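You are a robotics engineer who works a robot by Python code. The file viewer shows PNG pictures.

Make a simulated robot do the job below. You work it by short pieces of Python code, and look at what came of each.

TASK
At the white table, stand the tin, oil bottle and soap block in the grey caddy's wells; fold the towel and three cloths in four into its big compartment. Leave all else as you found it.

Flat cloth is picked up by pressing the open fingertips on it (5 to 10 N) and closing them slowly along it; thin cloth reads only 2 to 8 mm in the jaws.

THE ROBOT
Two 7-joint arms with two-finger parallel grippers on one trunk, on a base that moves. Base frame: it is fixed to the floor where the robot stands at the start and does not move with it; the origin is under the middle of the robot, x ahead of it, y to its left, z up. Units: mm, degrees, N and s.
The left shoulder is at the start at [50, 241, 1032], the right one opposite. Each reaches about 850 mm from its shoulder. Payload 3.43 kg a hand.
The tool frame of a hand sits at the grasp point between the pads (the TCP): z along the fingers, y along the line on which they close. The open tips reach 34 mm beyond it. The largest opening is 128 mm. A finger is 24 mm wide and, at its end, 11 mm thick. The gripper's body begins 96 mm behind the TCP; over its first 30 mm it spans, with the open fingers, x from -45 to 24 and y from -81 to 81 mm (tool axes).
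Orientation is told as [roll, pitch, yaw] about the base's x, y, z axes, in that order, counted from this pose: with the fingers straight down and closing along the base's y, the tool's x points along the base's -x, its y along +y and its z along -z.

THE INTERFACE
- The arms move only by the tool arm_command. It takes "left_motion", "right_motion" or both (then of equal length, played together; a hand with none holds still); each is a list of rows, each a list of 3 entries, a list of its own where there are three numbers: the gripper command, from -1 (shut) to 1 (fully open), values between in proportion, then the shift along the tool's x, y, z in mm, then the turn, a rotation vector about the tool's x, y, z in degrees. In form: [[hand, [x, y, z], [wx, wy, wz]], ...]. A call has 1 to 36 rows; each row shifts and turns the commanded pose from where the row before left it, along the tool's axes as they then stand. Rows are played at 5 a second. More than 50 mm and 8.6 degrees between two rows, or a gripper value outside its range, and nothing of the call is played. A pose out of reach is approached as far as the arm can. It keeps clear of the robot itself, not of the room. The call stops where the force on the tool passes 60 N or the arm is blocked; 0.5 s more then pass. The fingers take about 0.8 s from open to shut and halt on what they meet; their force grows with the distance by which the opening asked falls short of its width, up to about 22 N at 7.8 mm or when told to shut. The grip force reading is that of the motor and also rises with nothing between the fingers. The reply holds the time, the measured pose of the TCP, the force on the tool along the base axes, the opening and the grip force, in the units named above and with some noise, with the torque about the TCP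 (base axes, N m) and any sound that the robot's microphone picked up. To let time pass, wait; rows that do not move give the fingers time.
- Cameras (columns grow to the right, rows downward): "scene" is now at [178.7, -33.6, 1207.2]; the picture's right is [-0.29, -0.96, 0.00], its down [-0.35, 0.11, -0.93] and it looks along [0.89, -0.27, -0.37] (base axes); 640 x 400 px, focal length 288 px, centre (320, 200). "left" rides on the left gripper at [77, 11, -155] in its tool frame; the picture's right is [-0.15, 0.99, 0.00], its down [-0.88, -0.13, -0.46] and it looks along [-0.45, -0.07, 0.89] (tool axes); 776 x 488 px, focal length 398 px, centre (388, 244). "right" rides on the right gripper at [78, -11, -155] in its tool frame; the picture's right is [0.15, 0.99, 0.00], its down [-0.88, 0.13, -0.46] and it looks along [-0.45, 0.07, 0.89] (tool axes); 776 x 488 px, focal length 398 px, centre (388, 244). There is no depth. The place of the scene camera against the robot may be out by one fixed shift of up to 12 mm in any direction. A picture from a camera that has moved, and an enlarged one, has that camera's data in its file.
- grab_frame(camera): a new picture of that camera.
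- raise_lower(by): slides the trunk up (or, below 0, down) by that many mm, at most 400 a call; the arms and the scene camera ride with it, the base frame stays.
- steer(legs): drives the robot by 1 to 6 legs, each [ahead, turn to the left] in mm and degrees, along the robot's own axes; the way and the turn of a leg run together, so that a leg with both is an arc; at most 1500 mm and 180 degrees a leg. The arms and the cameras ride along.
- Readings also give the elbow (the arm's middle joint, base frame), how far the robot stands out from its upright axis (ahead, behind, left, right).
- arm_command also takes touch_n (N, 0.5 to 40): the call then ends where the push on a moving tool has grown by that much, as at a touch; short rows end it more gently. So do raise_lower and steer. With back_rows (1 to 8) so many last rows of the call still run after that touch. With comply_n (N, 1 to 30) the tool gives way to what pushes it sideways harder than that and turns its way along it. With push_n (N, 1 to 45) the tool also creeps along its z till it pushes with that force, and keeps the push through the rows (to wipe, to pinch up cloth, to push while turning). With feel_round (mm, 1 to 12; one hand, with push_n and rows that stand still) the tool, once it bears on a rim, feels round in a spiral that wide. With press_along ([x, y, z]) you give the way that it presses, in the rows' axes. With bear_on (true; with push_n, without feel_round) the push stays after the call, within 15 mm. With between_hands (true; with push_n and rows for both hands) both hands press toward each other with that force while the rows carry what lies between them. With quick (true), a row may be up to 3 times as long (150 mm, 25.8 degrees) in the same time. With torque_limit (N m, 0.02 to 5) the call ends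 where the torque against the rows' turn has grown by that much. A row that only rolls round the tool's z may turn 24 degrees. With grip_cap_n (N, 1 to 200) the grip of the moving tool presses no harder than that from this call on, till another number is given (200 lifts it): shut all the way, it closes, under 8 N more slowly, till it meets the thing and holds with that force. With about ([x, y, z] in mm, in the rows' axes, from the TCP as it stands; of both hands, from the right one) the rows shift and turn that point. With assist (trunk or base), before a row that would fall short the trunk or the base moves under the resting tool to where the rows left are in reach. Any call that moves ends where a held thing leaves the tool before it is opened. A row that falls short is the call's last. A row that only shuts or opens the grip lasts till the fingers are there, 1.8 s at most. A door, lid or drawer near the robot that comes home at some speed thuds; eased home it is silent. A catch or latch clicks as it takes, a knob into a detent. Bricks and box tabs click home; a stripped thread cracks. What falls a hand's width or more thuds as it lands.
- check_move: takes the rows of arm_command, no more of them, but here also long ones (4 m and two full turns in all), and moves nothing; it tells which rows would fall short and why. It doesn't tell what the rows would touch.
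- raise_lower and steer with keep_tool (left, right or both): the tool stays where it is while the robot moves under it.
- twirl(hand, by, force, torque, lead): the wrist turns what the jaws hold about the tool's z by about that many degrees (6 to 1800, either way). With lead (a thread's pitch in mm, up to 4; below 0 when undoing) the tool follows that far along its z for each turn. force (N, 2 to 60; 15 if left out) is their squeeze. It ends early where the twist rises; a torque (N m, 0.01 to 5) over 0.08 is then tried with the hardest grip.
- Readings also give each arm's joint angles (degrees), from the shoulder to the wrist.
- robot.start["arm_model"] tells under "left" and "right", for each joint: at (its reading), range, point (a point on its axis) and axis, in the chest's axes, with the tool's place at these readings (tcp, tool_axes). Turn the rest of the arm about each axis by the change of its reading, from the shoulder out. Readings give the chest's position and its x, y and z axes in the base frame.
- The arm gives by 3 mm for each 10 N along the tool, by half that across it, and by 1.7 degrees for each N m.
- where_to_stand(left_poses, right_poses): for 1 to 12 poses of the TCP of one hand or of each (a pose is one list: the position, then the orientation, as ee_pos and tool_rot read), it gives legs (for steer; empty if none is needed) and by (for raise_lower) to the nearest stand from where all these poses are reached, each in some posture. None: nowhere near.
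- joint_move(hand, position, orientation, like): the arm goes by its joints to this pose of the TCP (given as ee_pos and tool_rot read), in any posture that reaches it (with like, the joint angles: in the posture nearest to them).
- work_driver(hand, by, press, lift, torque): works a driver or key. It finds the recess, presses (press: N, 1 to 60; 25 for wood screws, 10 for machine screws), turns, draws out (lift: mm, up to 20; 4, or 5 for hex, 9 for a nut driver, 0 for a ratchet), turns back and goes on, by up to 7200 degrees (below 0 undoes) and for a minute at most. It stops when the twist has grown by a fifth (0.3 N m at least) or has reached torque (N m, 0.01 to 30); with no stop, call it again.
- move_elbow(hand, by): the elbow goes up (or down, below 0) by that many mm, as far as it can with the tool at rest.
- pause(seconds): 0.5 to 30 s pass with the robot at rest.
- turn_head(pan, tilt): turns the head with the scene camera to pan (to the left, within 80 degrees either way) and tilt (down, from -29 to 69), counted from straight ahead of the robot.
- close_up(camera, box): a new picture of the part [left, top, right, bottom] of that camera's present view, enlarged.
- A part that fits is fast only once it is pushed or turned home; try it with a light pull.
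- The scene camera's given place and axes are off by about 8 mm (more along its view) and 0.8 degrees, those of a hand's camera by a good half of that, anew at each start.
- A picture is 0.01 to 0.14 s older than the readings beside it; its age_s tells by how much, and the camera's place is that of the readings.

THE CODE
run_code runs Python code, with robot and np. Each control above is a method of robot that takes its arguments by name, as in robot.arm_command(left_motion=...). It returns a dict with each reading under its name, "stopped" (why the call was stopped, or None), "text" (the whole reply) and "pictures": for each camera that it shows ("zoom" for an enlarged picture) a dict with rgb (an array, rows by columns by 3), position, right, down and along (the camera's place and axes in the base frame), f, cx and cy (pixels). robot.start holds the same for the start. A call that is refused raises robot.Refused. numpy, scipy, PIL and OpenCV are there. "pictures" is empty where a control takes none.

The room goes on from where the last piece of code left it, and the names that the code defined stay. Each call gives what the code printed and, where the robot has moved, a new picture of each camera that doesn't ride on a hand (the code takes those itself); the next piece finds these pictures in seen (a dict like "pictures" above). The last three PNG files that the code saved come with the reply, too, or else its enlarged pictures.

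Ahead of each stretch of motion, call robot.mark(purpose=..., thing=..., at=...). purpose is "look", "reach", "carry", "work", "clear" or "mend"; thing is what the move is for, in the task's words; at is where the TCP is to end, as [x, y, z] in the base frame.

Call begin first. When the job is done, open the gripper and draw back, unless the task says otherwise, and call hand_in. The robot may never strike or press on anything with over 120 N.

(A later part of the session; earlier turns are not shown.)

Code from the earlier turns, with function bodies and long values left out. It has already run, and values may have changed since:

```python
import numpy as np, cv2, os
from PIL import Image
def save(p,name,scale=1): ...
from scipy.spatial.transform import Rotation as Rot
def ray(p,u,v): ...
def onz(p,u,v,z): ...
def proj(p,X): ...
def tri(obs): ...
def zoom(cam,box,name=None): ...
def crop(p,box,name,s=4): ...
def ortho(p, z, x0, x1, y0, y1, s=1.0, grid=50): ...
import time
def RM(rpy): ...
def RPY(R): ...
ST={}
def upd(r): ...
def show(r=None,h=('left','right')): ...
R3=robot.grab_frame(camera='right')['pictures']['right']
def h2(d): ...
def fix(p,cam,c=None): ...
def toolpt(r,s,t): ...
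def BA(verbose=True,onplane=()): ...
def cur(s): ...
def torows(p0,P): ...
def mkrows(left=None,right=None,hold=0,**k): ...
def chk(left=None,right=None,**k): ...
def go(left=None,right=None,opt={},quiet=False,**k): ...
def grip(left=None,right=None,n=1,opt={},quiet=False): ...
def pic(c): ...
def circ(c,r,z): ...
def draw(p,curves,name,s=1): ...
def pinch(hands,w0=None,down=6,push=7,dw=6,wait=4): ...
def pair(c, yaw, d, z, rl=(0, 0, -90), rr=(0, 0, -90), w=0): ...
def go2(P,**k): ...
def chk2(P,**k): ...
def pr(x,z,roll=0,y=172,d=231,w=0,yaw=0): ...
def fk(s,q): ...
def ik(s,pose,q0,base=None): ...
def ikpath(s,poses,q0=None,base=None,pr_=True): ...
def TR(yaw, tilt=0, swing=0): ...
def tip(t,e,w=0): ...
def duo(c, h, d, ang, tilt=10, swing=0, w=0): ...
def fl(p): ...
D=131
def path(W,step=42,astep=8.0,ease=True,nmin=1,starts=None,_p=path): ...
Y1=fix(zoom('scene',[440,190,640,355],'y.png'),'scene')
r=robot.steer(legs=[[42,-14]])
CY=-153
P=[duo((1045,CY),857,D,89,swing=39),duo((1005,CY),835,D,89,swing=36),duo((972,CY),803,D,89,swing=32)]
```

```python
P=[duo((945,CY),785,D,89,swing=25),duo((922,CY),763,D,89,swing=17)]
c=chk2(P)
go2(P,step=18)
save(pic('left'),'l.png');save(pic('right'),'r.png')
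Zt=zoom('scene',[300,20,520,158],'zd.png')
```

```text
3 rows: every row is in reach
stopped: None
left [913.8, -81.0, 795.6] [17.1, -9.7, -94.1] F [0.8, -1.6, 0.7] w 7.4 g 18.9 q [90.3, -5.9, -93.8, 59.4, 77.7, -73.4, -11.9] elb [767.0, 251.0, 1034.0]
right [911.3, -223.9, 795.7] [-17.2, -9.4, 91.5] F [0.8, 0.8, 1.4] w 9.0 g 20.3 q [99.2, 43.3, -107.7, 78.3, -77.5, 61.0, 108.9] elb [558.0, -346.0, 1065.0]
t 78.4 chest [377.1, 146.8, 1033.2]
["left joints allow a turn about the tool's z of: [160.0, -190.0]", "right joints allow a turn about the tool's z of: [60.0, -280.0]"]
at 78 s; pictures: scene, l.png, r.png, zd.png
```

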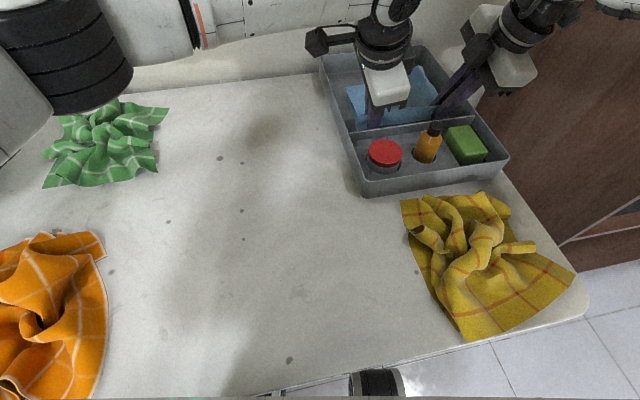

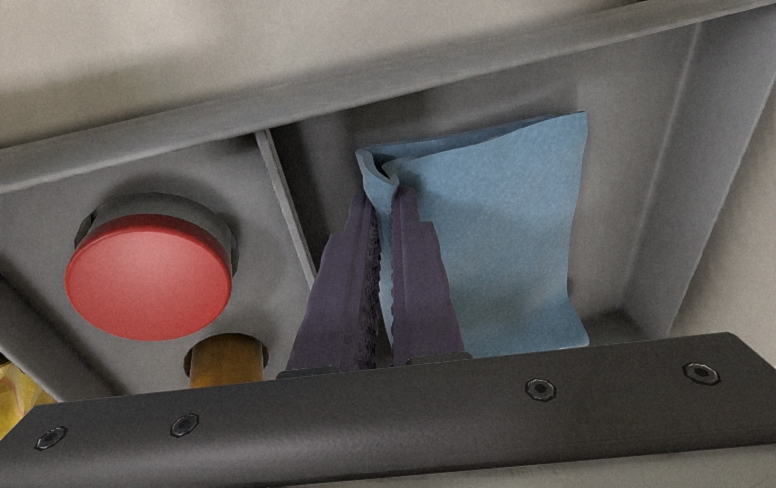

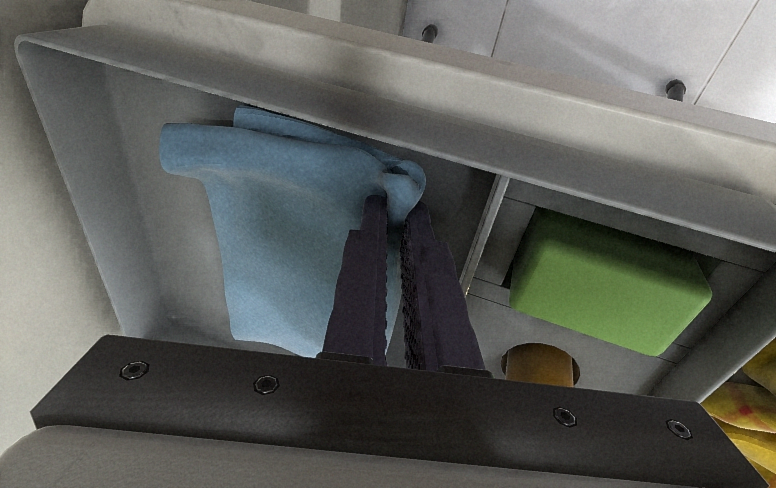

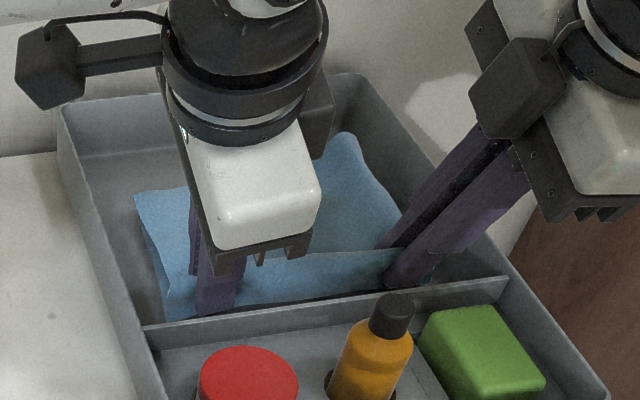

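```python
zl=fix(zoom('left',[330,80,620,262],'l.png'),'left');zr=fix(zoom('right',[140,80,450,275],'r.png'),'right')
fL=fix(pic('left'),'left');fR=fix(pic('right'),'right')
print('top L',onz(fL,587,112,753),'low L',onz(fL,550,116,746),'bulge',onz(fL,357,151,755))
print('top R',onz(fR,165,125,758),'low R',onz(fR,236,108,748),'bulge',onz(fR,425,175,765))
```

```text
top L [1044.33  -73.33  753.  ] low L [1026.34  -72.72  746.  ] bulge [915.95 -56.68 755.  ]
top R [1065.49 -230.48  758.  ] low R [1022.77 -247.37  748.  ] bulge [ 907.64 -246.09  765.  ]
at 78 s; pictures: l.png, r.png
```

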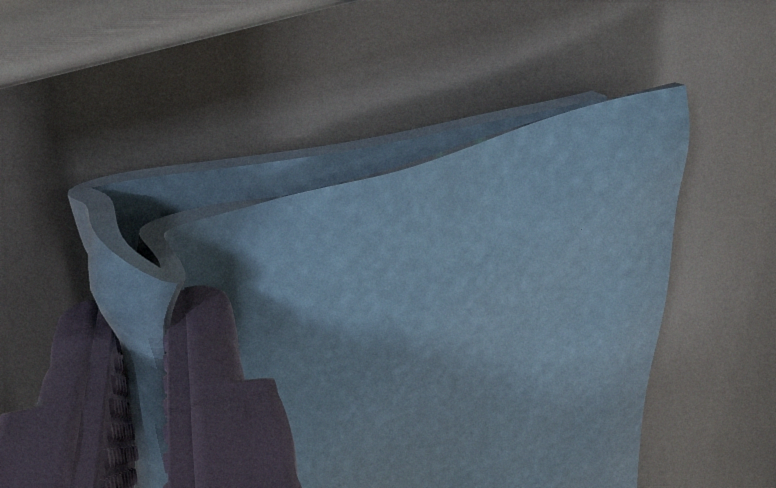

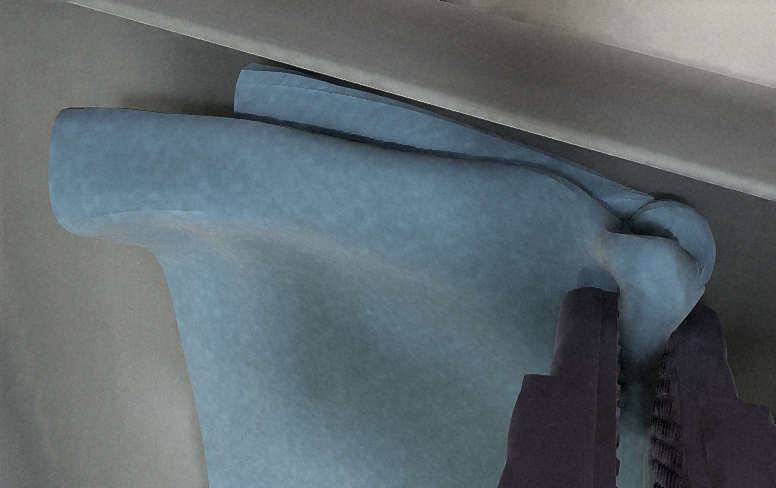

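```python
print('divider',onz(fL,268,131,785),onz(fL,312,272,785),onz(fR,497,175,785),onz(fR,463,280,785))
P=[duo((905,CY),761,D,87.5,swing=4)]
c=chk2(P)
go2(P,step=12,astep=6)
zl=fix(zoom('left',[330,80,620,262],'l.png'),'left');zr=fix(zoom('right',[140,80,450,275],'r.png'),'right')
Zt=zoom('scene',[300,20,520,158],'zd.png')
```

```text
divider [882.02 -27.28 785.  ] [879.01 -92.52 785.  ] [ 876.23 -264.16  785.  ] [ 876.25 -207.81  785.  ]
3 rows: every row is in reach
stopped: None
left [905.8, -81.2, 794.4] [3.8, -9.9, -93.2] F [1.9, -0.3, 1.0] w 7.4 g 19.1 q [88.2, -10.6, -87.6, 43.2, 87.8, -80.0, -26.1] elb [756.0, 228.0, 1024.0]
right [899.5, -224.1, 794.7] [-4.1, -10.3, 88.6] F [1.4, 0.5, 2.4] w 9.0 g 19.9 q [98.2, 35.8, -107.1, 64.7, -69.5, 75.3, 104.1] elb [588.0, -320.0, 1065.0]
t 79.8 chest [377.0, 146.8, 1033.2]
["left joints allow a turn about the tool's z of: [140.0, -200.0]", "right joints allow a turn about the tool's z of: [70.0, -270.0]"]
at 80 s; pictures: scene, l.png, r.png, zd.png
```

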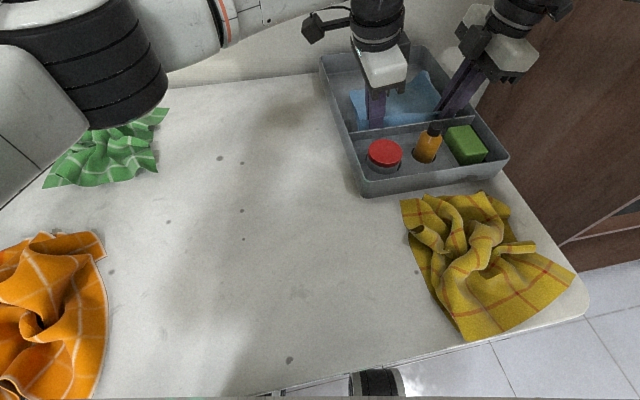

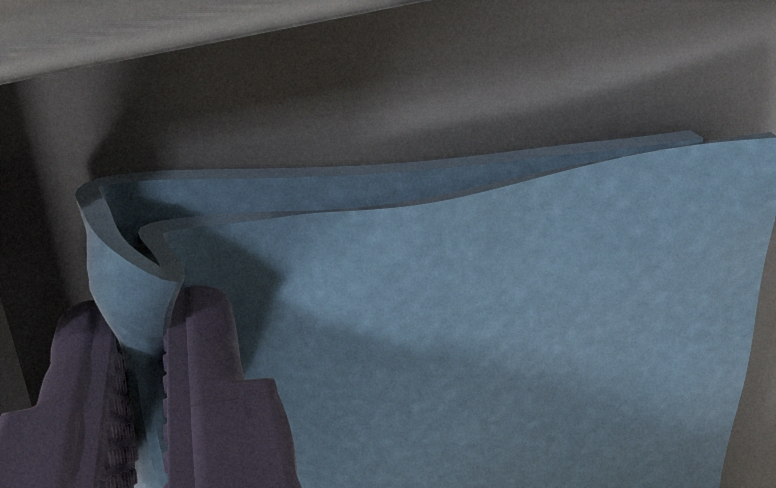

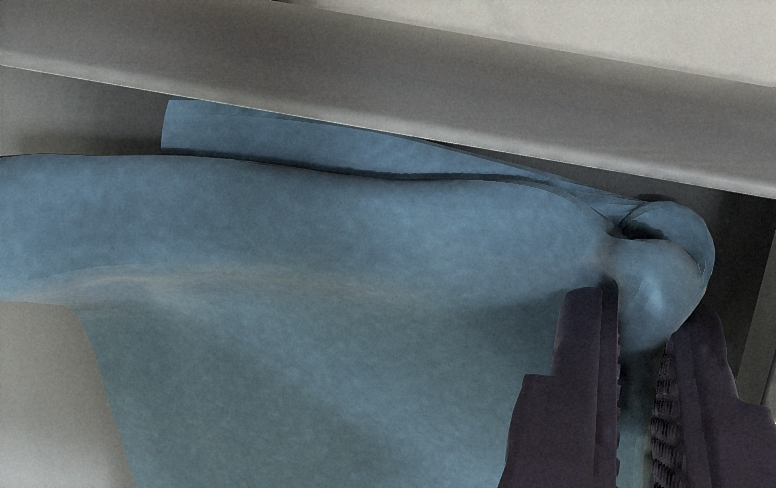

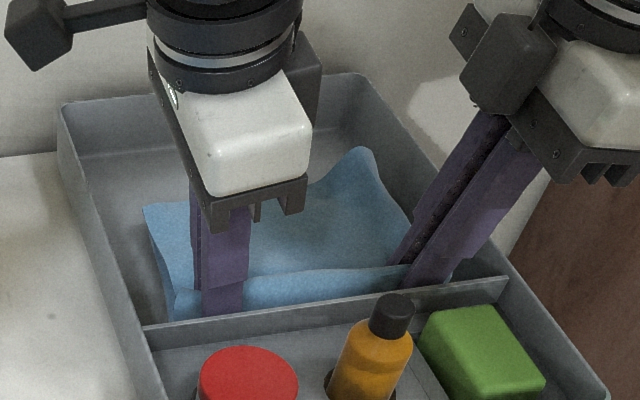

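```python
Lp=pic('left');Rp=pic('right');save(Lp,'l.png');save(Rp,'r.png')
fL=fix(Lp,'left');fR=fix(Rp,'right');fz=fix(Zt,'scene')
print('topL',tri([(zl,775,134),(fz,143,207)]))
print('lowL',onz(zl,700,135,746),'lowR',onz(zr,167,100,750),onz(zr,162,148,750))
```

```text
topL (array([1014.72,  -66.96,  768.85]), [0.3, 0.3])
lowL [1014.63  -75.42  746.  ] lowR [1001.69 -250.18  750.  ] [1004.54 -239.53  750.  ]
at 80 s; pictures: l.png, r.png
```

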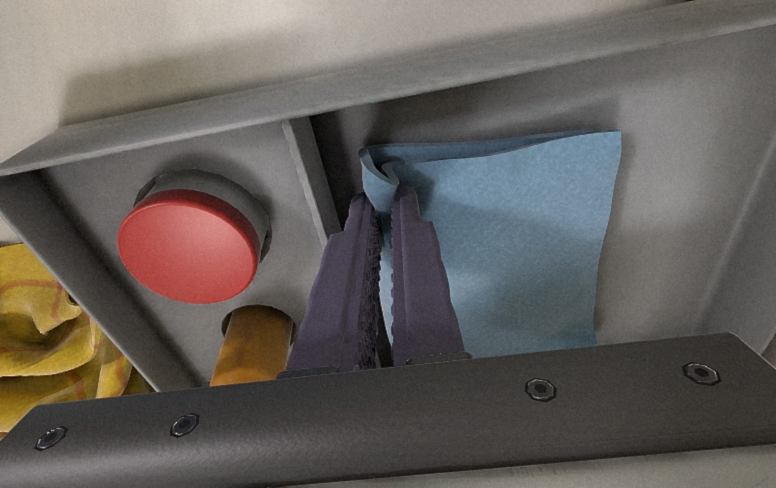

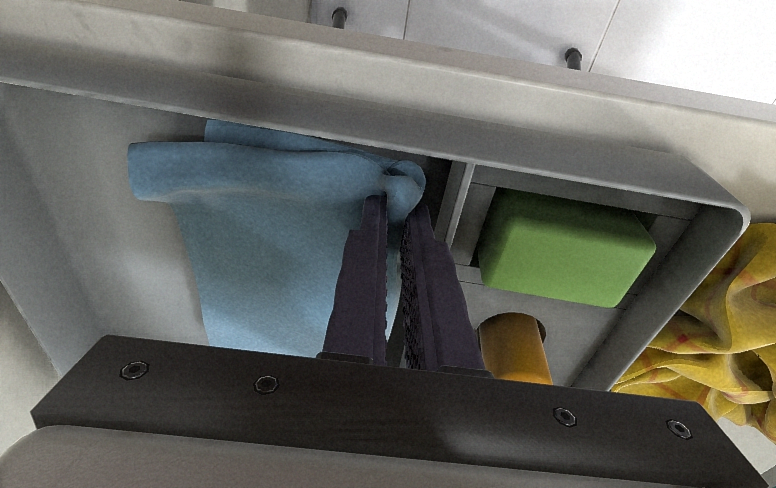

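```python
print('topR',tri([(fR,128,165),(fz,364,148)]),tri([(fR,133,145),(fz,372,152)]),'low',onz(fR,206,130,755))
```

```text
topR (array([1025.1 , -237.62,  783.92]), [0.8, 0.8]) (array([1024.09, -245.28,  779.53]), [1.5, 1.5]) low [1000.21 -247.09  755.  ]
at 80 s; pictures: none, as the robot has not moved
```

```python
robot.mark(purpose='clear',thing='towel',at=[880,-224,900])
P=[duo((911,CY),761,D,87.5,swing=4,w=26)]
go2(P,nmin=3,quiet=True,hold=1)
P=[duo((912,CY),800,D+8,88,swing=5,w=28),duo((880,CY),862,D+20,88,swing=3,w=34),duo((790,CY),872,D+20,88,swing=0,w=36)]
go2(P)
Lp=pic('left');Rp=pic('right');save(Lp,'l.png');save(Rp,'r.png')
fL=fix(Lp,'left');fR=fix(Rp,'right')
a=ortho(Y1,745,510,790,-310,-30,2.5);b=ortho(fix(R3,'right'),745,510,790,-310,-30,2.5)
Image.fromarray(np.hstack([a,b])).save('o.png')
```

```text
["left joints allow a turn about the tool's z of: [140.0, -200.0]", "right joints allow a turn about the tool's z of: [70.0, -270.0]"]
stopped: None
left [792.4, -72.3, 904.8] [0.2, -9.8, -91.7] F [1.2, -1.1, 1.6] w 36.7 g 0.0 q [99.4, -3.7, -82.5, 70.9, 97.0, -89.7, -2.9] elb [767.0, 263.0, 1085.0]
right [788.1, -232.8, 905.2] [-0.3, -9.6, 87.9] F [1.5, 0.5, 0.3] w 34.7 g 0.0 q [115.0, 52.3, -106.6, 89.8, -66.4, 89.3, 115.1] elb [502.0, -370.0, 1114.0]
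t 82.9 chest [377.2, 146.7, 1032.5]
["left joints allow a turn about the tool's z of: [170.0, -180.0]", "right joints allow a turn about the tool's z of: [60.0, -290.0]"]
at 83 s; pictures: scene, l.png, r.png, o.png
```

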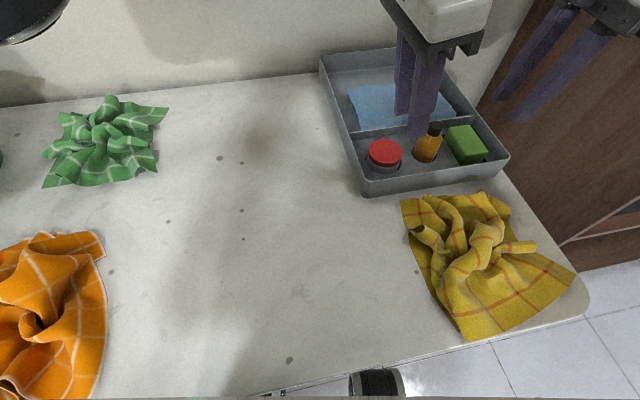

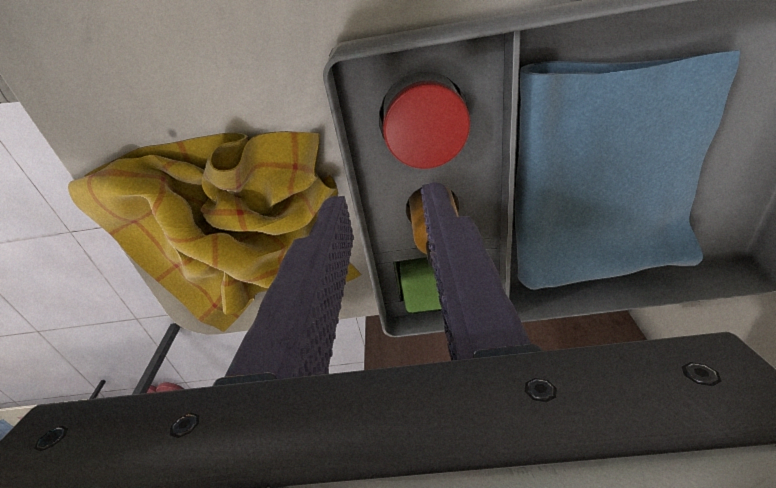

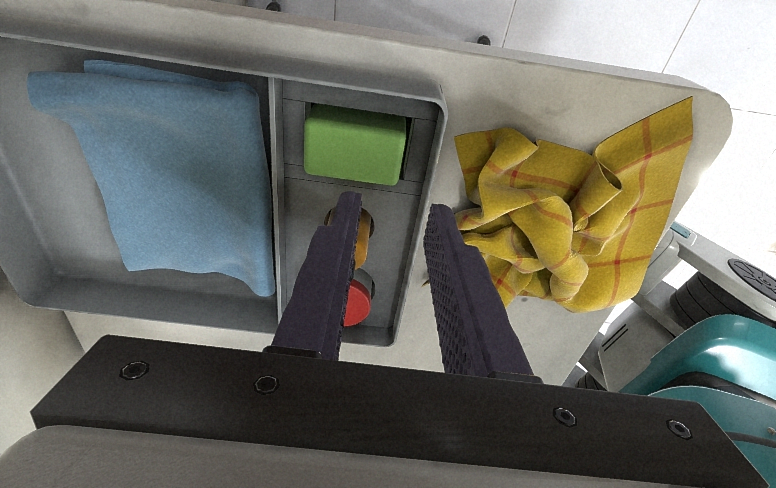

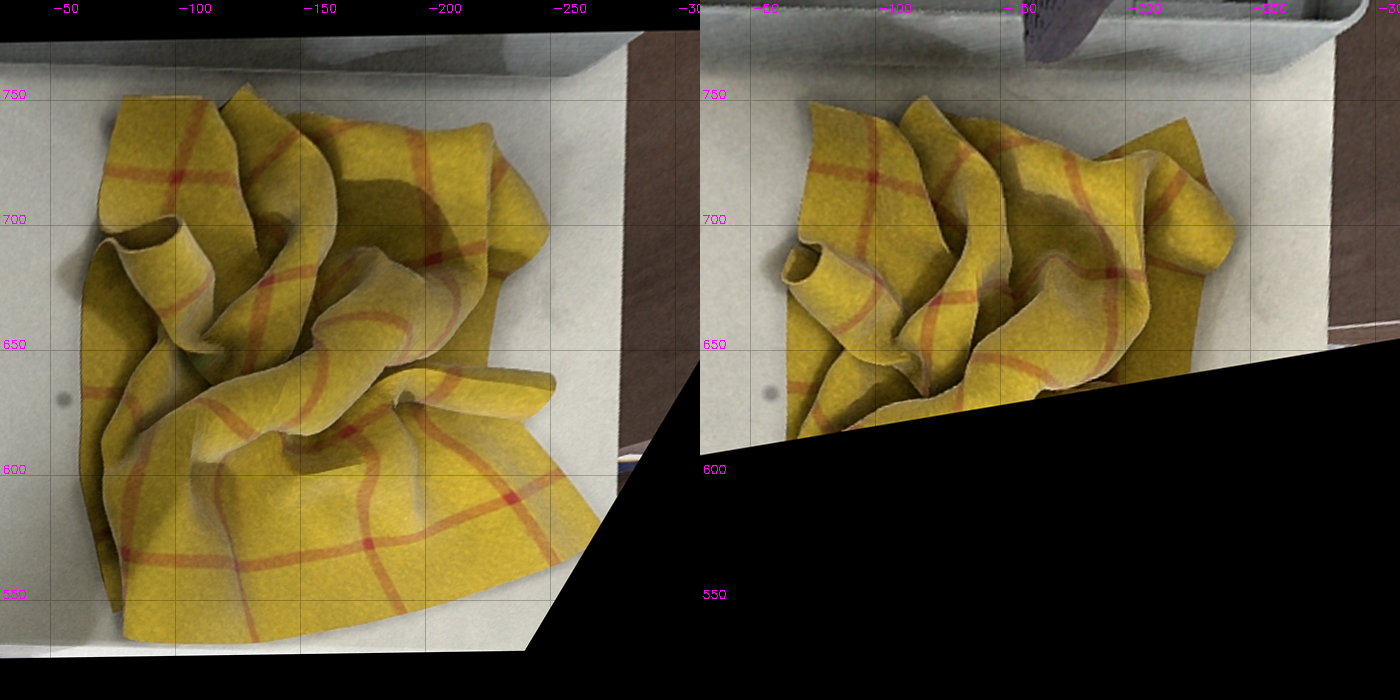

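```python
zr=fix(zoom('right',[430,80,720,262],'r.png'),'right');zl=fix(zoom('left',[140,100,380,251],'l.png'),'left')
Y3=fix(zoom('scene',[390,175,560,281],'y.png'),'scene')
```

```text
at 83 s; pictures: r.png, l.png, y.png
```

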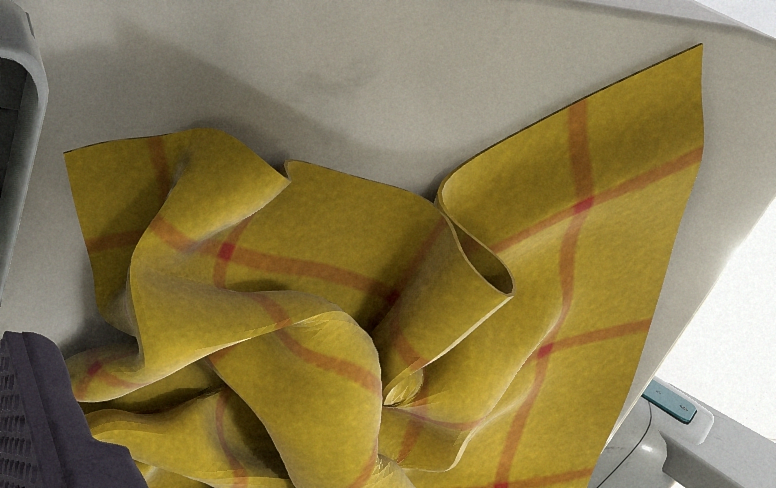

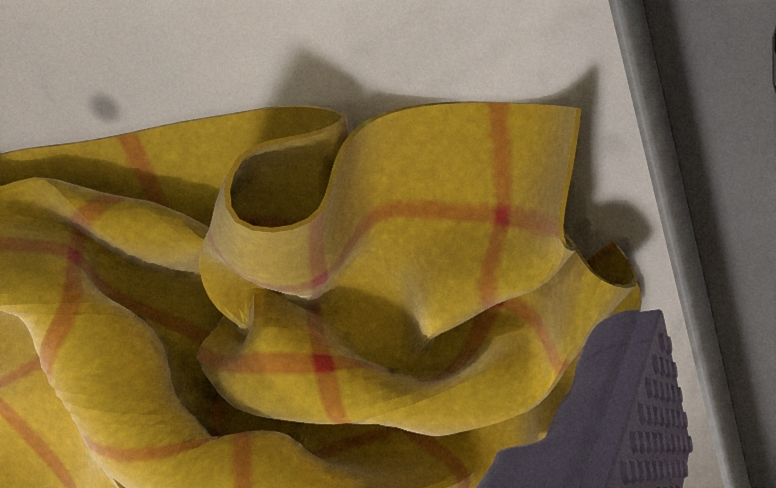

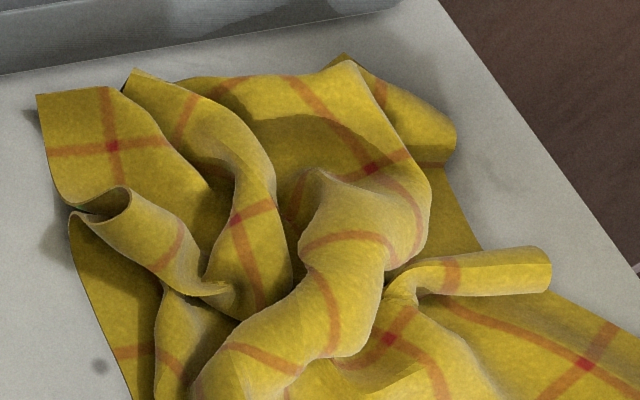

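```python
print(tri([(zl,580,107),(Y3,36,95)]),tri([(zr,64,153),(Y3,343,54),(fix(R3,'right'),192,141)]))
robot.mark(purpose='reach',thing='yellow cloth',at=[722,-87,777])
go(left=[[735,-82,860,0,-4,-90,34],[722,-87,815,0,0,-90,34],[722,-87,783,0,0,-90,34]],step=36)
save(pic('left'),'l0.png')
robot.mark(purpose='work',thing='yellow cloth',at=[722,-87,776])
pinch(['left'],down=6,dw=6,wait=3)
save(pic('left'),'l.png')
Y3=fix(zoom('scene',[390,175,560,281],'y.png'),'scene')
```

```text
(array([744.26, -73.92, 755.97]), [0.5, 0.5]) (array([ 742.29, -224.3 ,  743.26]), [0.6, 1.0, 1.2])
stopped: None
left [722.2, -86.7, 782.4] [0.0, -0.4, -90.4] F [1.6, -1.7, 0.4] w 33.5 g 0.0 q [91.3, -13.6, -94.3, 72.4, 92.6, -85.6, 8.5] elb [748.0, 214.0, 1039.0]
t 84.7 chest [377.2, 146.7, 1033.3]
["left joints allow a turn about the tool's z of: [180.0, -160.0]"]
stopped: None
left [721.9, -87.2, 776.3] [0.0, -0.5, -90.5] F [0.4, 1.2, 7.9] w 2.7 g 21.7 q [90.4, -13.7, -94.6, 72.2, 91.8, -85.2, 8.3] elb [748.0, 213.0, 1034.0]
t 89.1 chest [376.8, 147.0, 1033.3]
["left joints allow a turn about the tool's z of: [180.0, -160.0]"]
at 89 s; pictures: scene, l0.png, l.png, y.png
```

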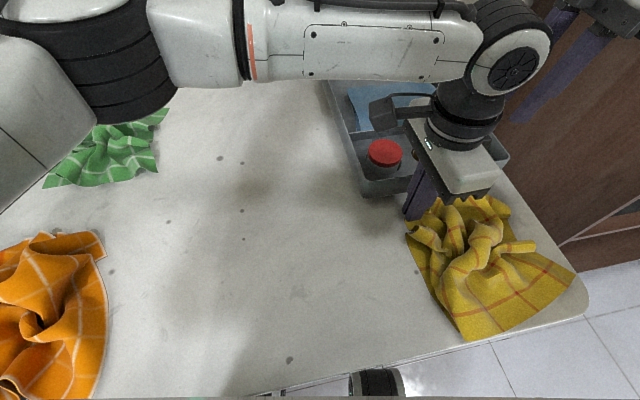

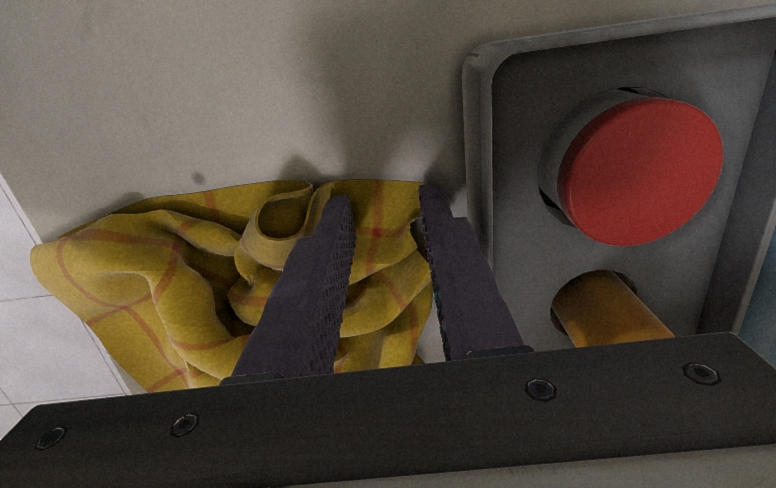

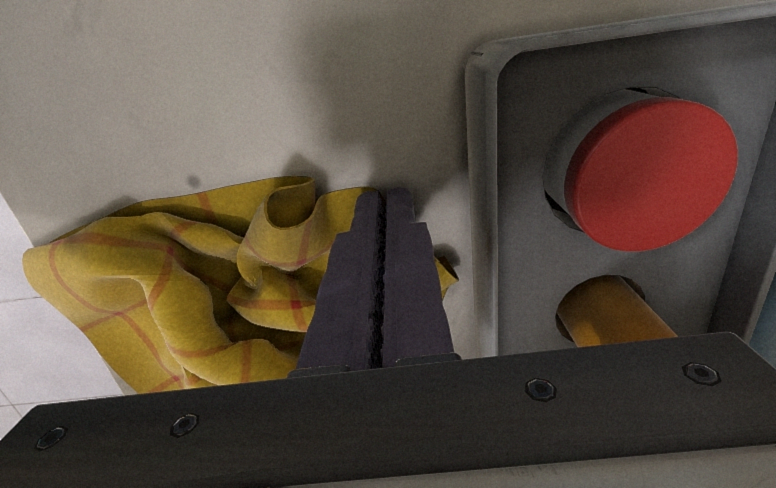

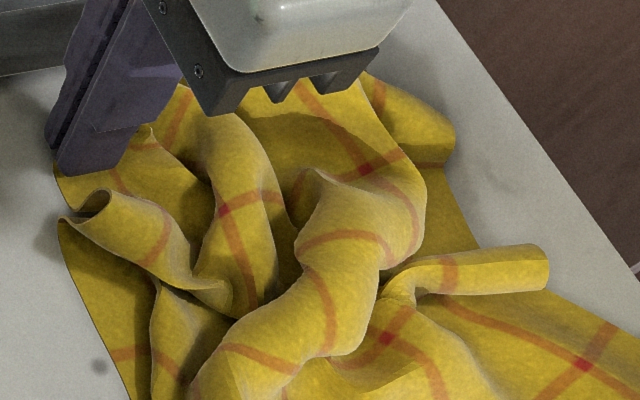

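```python
robot.mark(purpose='work',thing='yellow cloth',at=[725,50,800])
go(left=[[723,-60,797,0,0,-90,0],[728,55,803,0,0,-90,0]],right=[[765,-232,900,0,-7,-271,34],[725,-222,855,0,0,-270,34]],step=26)
Lp=pic('left');Rp=pic('right');fL=fix(Lp,'left');fR=fix(Rp,'right');save(Lp,'l.png');save(Rp,'r.png')
Y3=fix(zoom('scene',[320,165,560,315],'y.png'),'scene')
```

```text
stopped: None
left [727.1, 55.8, 800.0] [0.2, 0.0, -90.0] F [0.0, -1.0, -0.3] w 2.3 g 22.0 q [94.0, 12.8, -93.3, 105.9, 93.0, -86.7, 16.0] elb [789.0, 349.0, 1053.0]
right [725.9, -222.3, 854.4] [0.3, -0.1, 90.1] F [0.1, -0.2, 0.0] w 34.7 g 0.1 q [116.3, 58.4, -111.7, 110.5, -76.7, 86.5, 126.1] elb [473.0, -384.0, 1105.0]
t 91.0 chest [377.2, 146.6, 1032.1]
["left joints allow a turn about the tool's z of: [180.0, -190.0]", "right joints allow a turn about the tool's z of: [50.0, -300.0]"]
at 91 s; pictures: scene, l.png, r.png, y.png
```

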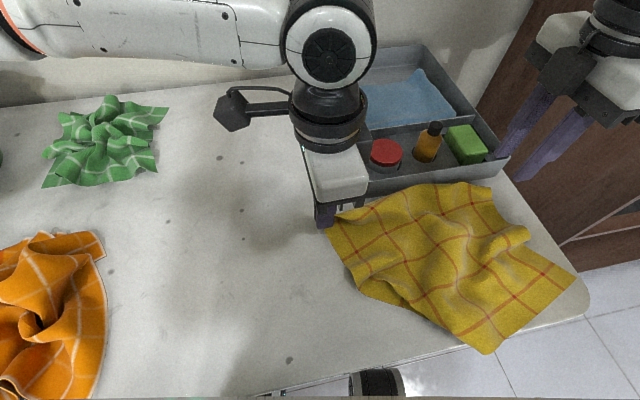

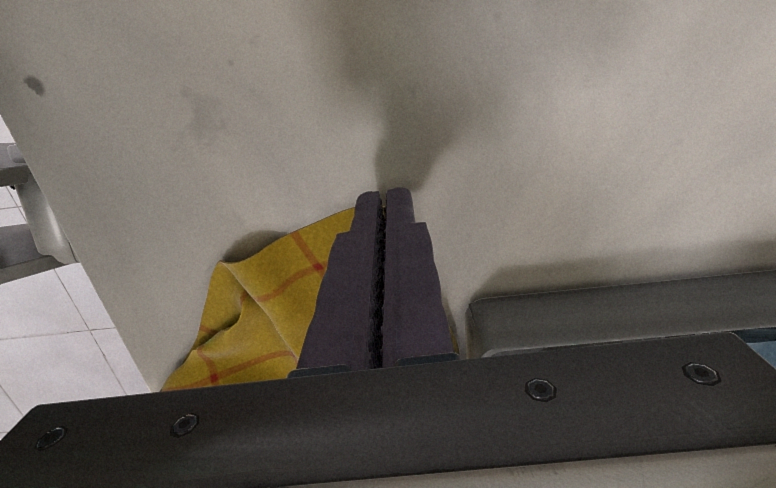

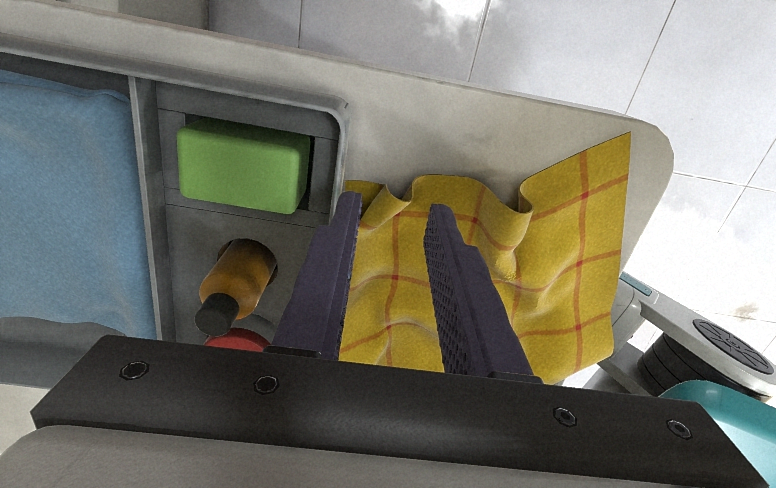

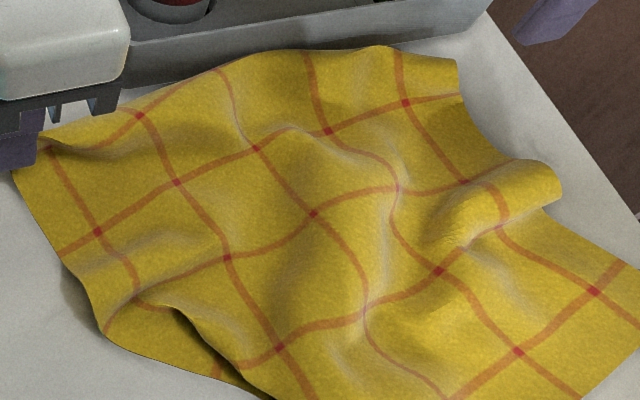

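```python
zr=fix(zoom('right',[300,140,480,253],'r.png'),'right')
print(onz(fR,345,181,743),onz(fR,386,185,755),onz(fR,412,178,743),onz(fR,630,131,743))
Y3=fix(zoom('scene',[320,165,590,360]),'scene')
Image.fromarray(ortho(Y3,745,490,800,-310,100,2.2)).save('o.png')
```

```text
[ 757.27 -209.37  743.  ] [ 728.72 -215.04  755.  ] [ 710.82 -218.79  743.  ] [ 573.09 -273.04  743.  ]
at 91 s; pictures: r.png, o.png
```

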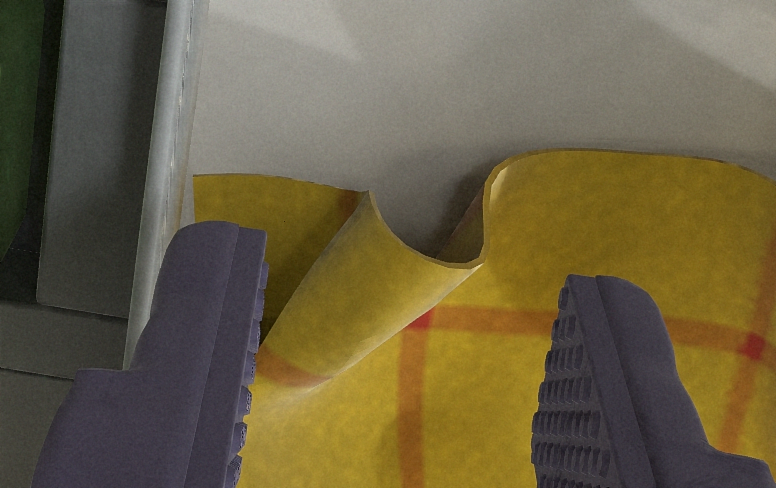

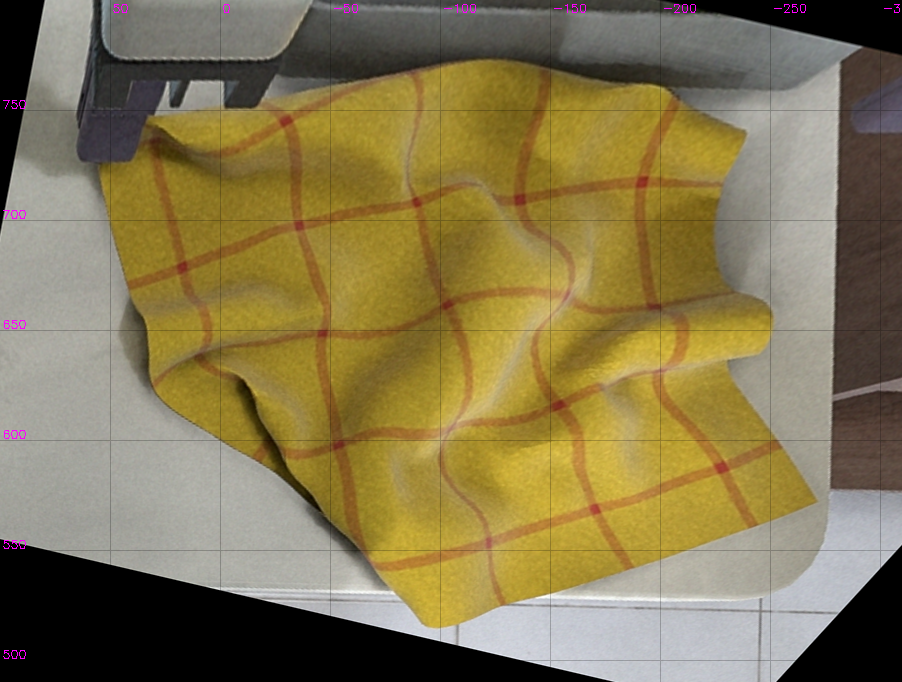

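```python
e=TR(-160,-5)
W=[tip([728,-205,815],TR(-215,-2),30),tip([738,-188,790],e,28),tip([741,-188,768],e,28)]
c=chk(right=W)
robot.mark(purpose='reach',thing='yellow cloth',at=[738,-188,777])
go(right=W)
Rp=pic('right');fR=fix(Rp,'right');save(Rp,'r.png')
Y3=fix(zoom('scene',[420,150,560,237],'y.png'),'scene')
```

```text
16 rows: every row is in reach
stopped: None
right [737.5, -189.2, 802.8] [-0.3, 5.0, -160.3] F [-1.5, 1.3, 1.3] w 28.9 g 0.0 q [107.2, 57.5, -109.7, 115.2, -85.5, 76.8, 23.2] elb [487.0, -384.0, 1080.0]
t 94.6 chest [377.0, 146.6, 1032.5]
["right joints allow a turn about the tool's z of: [150.0, -190.0]"]
at 95 s; pictures: scene, r.png, y.png
```

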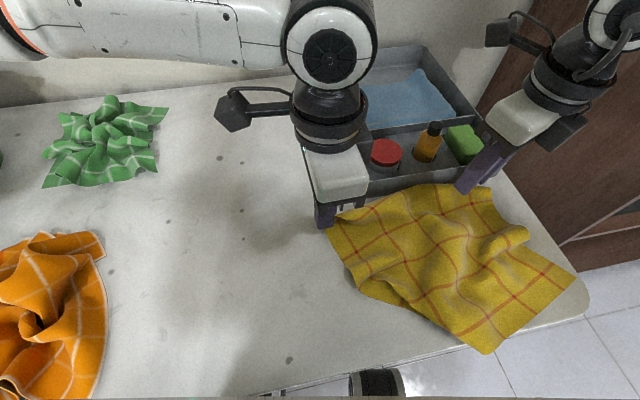

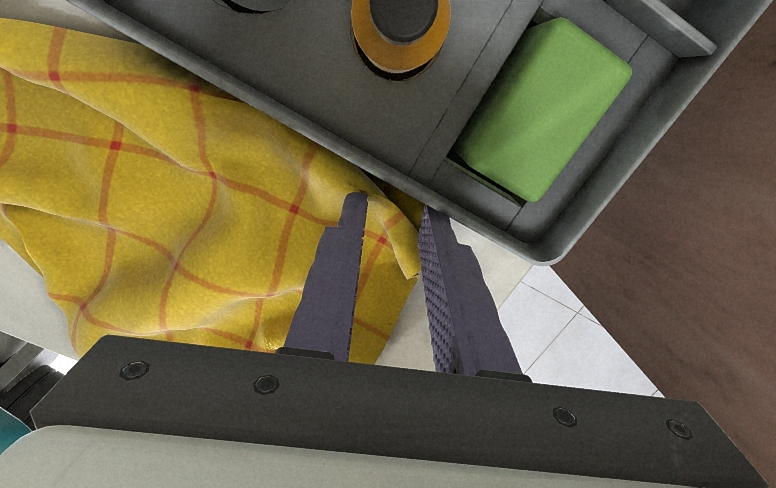

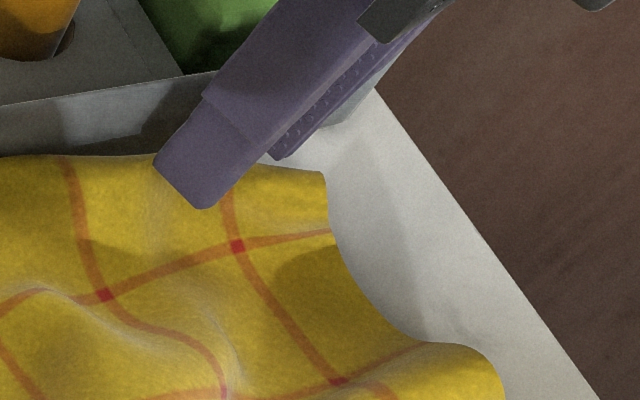

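```python
robot.mark(purpose='work',thing='yellow cloth',at=[738,-188,777])
go(right=[tip([741,-188,749],e,28)],step=12,quiet=True)
pinch(['right'],down=6,dw=6,wait=3)
Rp=pic('right');fR=fix(Rp,'right');save(Rp,'r.png')
Y3=fix(zoom('scene',[420,150,560,237],'y.png'),'scene')
```

```text
["right joints allow a turn about the tool's z of: [140.0, -190.0]"]
stopped: None
right [740.0, -188.1, 778.3] [0.1, 5.3, -159.9] F [0.6, 0.0, 6.7] w 6.6 g 5.7 q [103.9, 56.9, -110.5, 115.0, -89.0, 74.0, 23.9] elb [492.0, -383.0, 1070.0]
t 104.0 chest [376.9, 146.9, 1032.5]
["right joints allow a turn about the tool's z of: [140.0, -190.0]"]
at 104 s; pictures: scene, r.png, y.png
```

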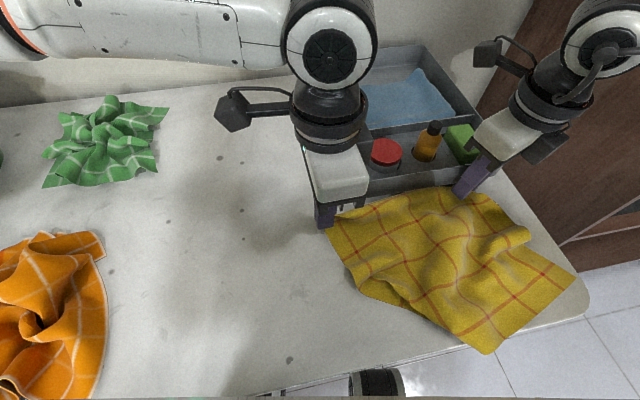

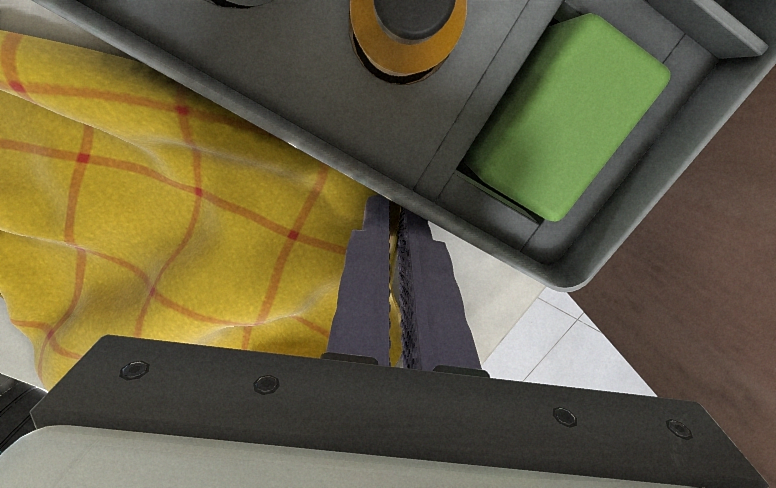

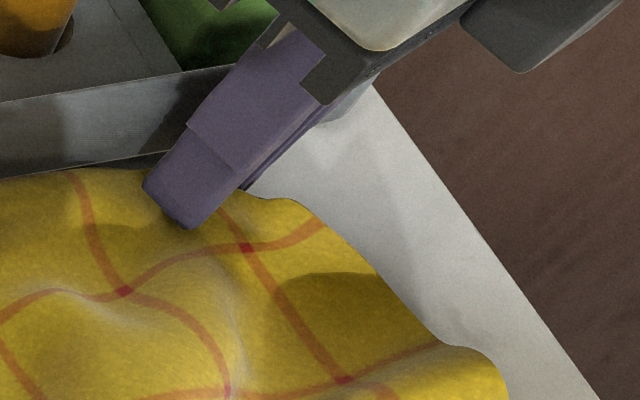

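```python
def SW(e,swing,dr=0,turn=0):
    ax=np.array([np.sin(np.radians(dr)),-np.cos(np.radians(dr)),0])
    R=Rot.from_rotvec(ax*np.radians(swing)).as_matrix()@Rot.from_euler('z',turn,degrees=True).as_matrix()@Rot.from_euler('xyz',e,degrees=True).as_matrix()
    o=Rot.from_matrix(R).as_euler('xyz',degrees=True);o[2]+=360*np.round((e[2]+turn-o[2])/360);return o
HE={'left':np.array([0,0,-90.]),'right':np.array([0,5,-162.])}
def two(c,h,d,ang=90,swing=0,w=0,dz=0):
    v=np.array([np.cos(np.radians(ang)),np.sin(np.radians(ang))])*d/2
    return (tip([c[0]+v[0],c[1]+v[1],h+dz/2],SW(HE['left'],swing,ang-90,ang-90),w),
            tip([c[0]-v[0],c[1]-v[1],h-dz/2],SW(HE['right'],swing,ang-90,ang-90),w))
def tips():
    return {s:toolpt(ST,s,[0,0,34]) for s in('left','right')}
DY=246
P=[two((725,-55),800,DY,92),two((725,40),930,DY,90,8),two((790,135),1020,DY,90,18),two((860,158),1042,DY,90,25)]
c=chk2(P+[two((800,158),950,DY,90,15),two((725,158),885,DY,90,5),two((800,158),835,DY,90,-5),two((865,158),755,DY,90,-15)])
if 'every' in c['text']:
    robot.mark(purpose='work',thing='yellow cloth',at=fl(P[-1][1][:3]))
    go2(P,step=36)
save(pic('left'),'l.png');save(pic('right'),'r.png')
```

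```text
22 rows: every row is in reach
stopped: None
left [846.3, 280.7, 1073.6] [24.8, 0.6, -90.0] F [0.8, -0.9, 0.6] w 2.3 g 22.0 q [130.6, 49.5, -88.0, 110.4, 102.5, -105.1, -16.6] elb [690.0, 550.0, 1174.0]
right [843.6, 34.7, 1067.0] [8.9, 28.4, -159.0] F [-2.1, 0.0, 1.2] w 2.3 g 22.0 q [129.1, 18.4, -92.6, 93.4, -78.0, 82.7, 44.8] elb [581.0, -229.0, 1221.0]
t 107.3 chest [377.1, 146.7, 1032.2]
["left joints allow a turn about the tool's z of: [150.0, -190.0]", "right joints allow a turn about the tool's z of: [130.0, -210.0]"]
at 109 s; pictures: scene, l.png, r.png
```

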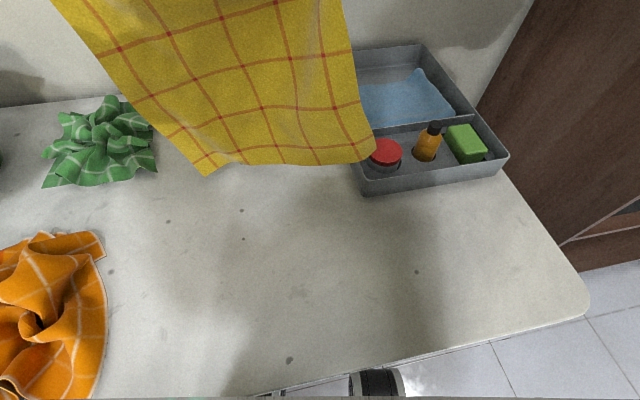

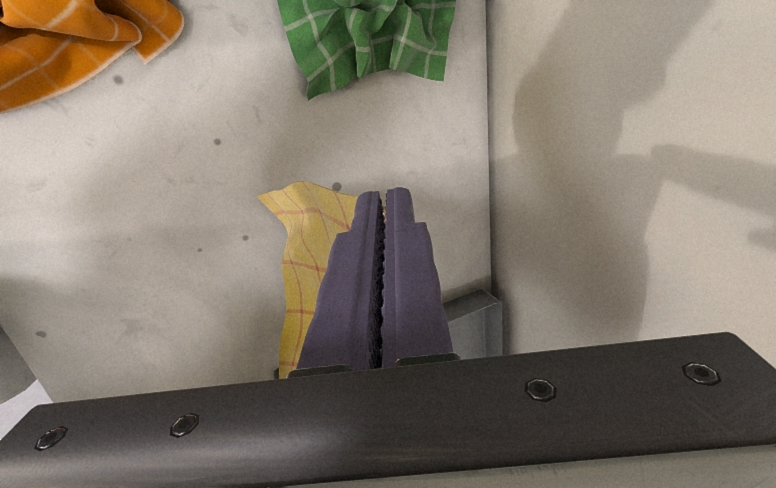

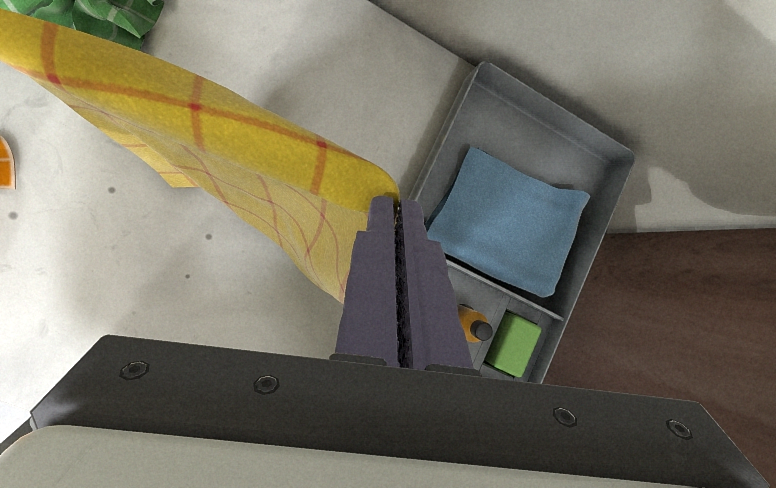

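```python
def snap():
    global fL,fR,fS
    Lp=pic('left');Rp=pic('right');Sp=pic('scene');fL=fix(Lp,'left');fR=fix(Rp,'right');fS=fix(Sp,'scene');save(Lp,'l.png');save(Rp,'r.png')
snap()
print(tri([(fS,205,176),(fL,258,197),(fR,170,186)]))
for x in (830,850,870): 
    o,d=ray(fS,375,154);print(o+d*(x-o[0])/d[0])
Z=fix(zoom('scene',[100,0,400,190],'y.png'),'scene')
print(tips())
```

```text
(array([822.12, 223.25, 791.29]), [10.2, 12.0, 2.5])
[830.   -58.33 776.23]
[850.   -69.37 752.59]
[870.   -80.41 728.95]
{'left': array([ 860.56,  281.02, 1042.74]), 'right': array([ 860.4 ,   35.51, 1037.45])}
at 111 s; pictures: l.png, r.png, y.png
```

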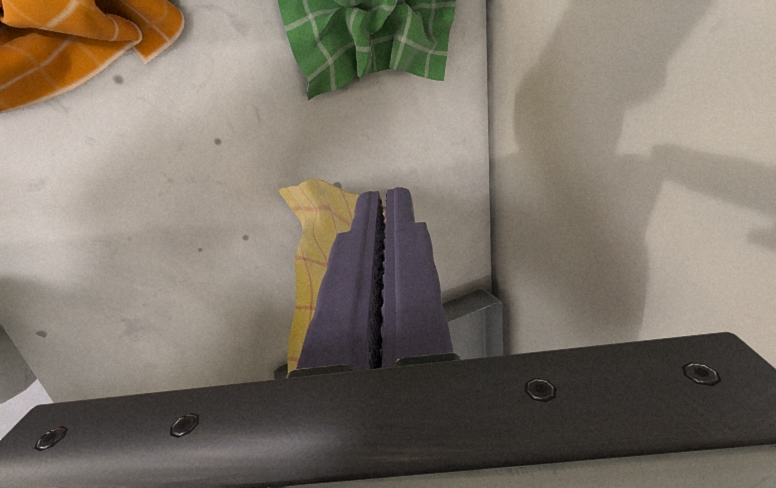

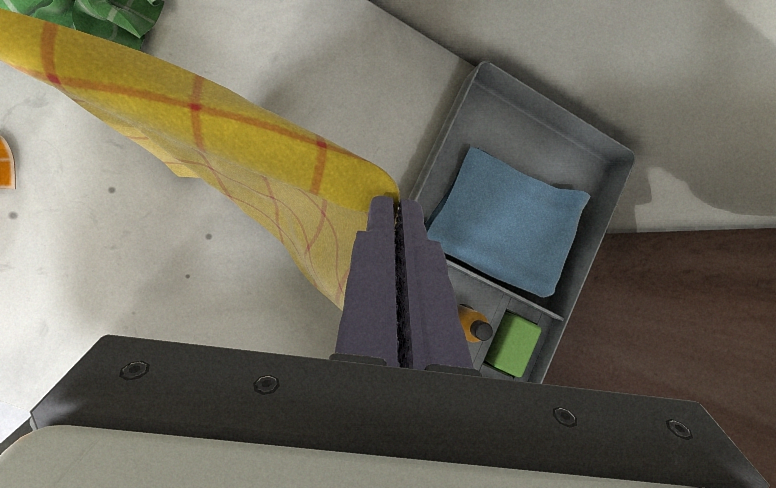

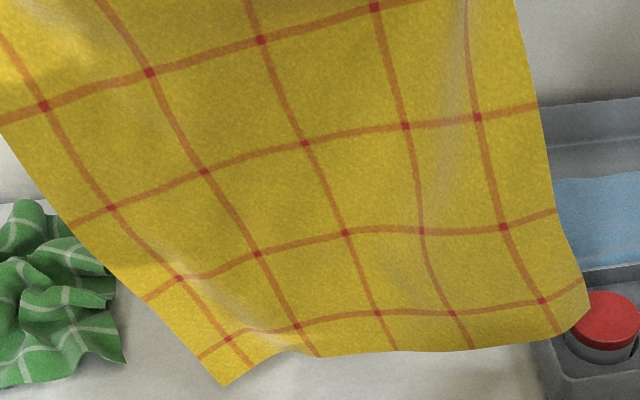

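```python
time.sleep(2)
snap()
Z=fix(zoom('scene',[100,0,400,190],'y.png'),'scene')
```

```text
at 111 s; pictures: l.png, r.png, y.png
```

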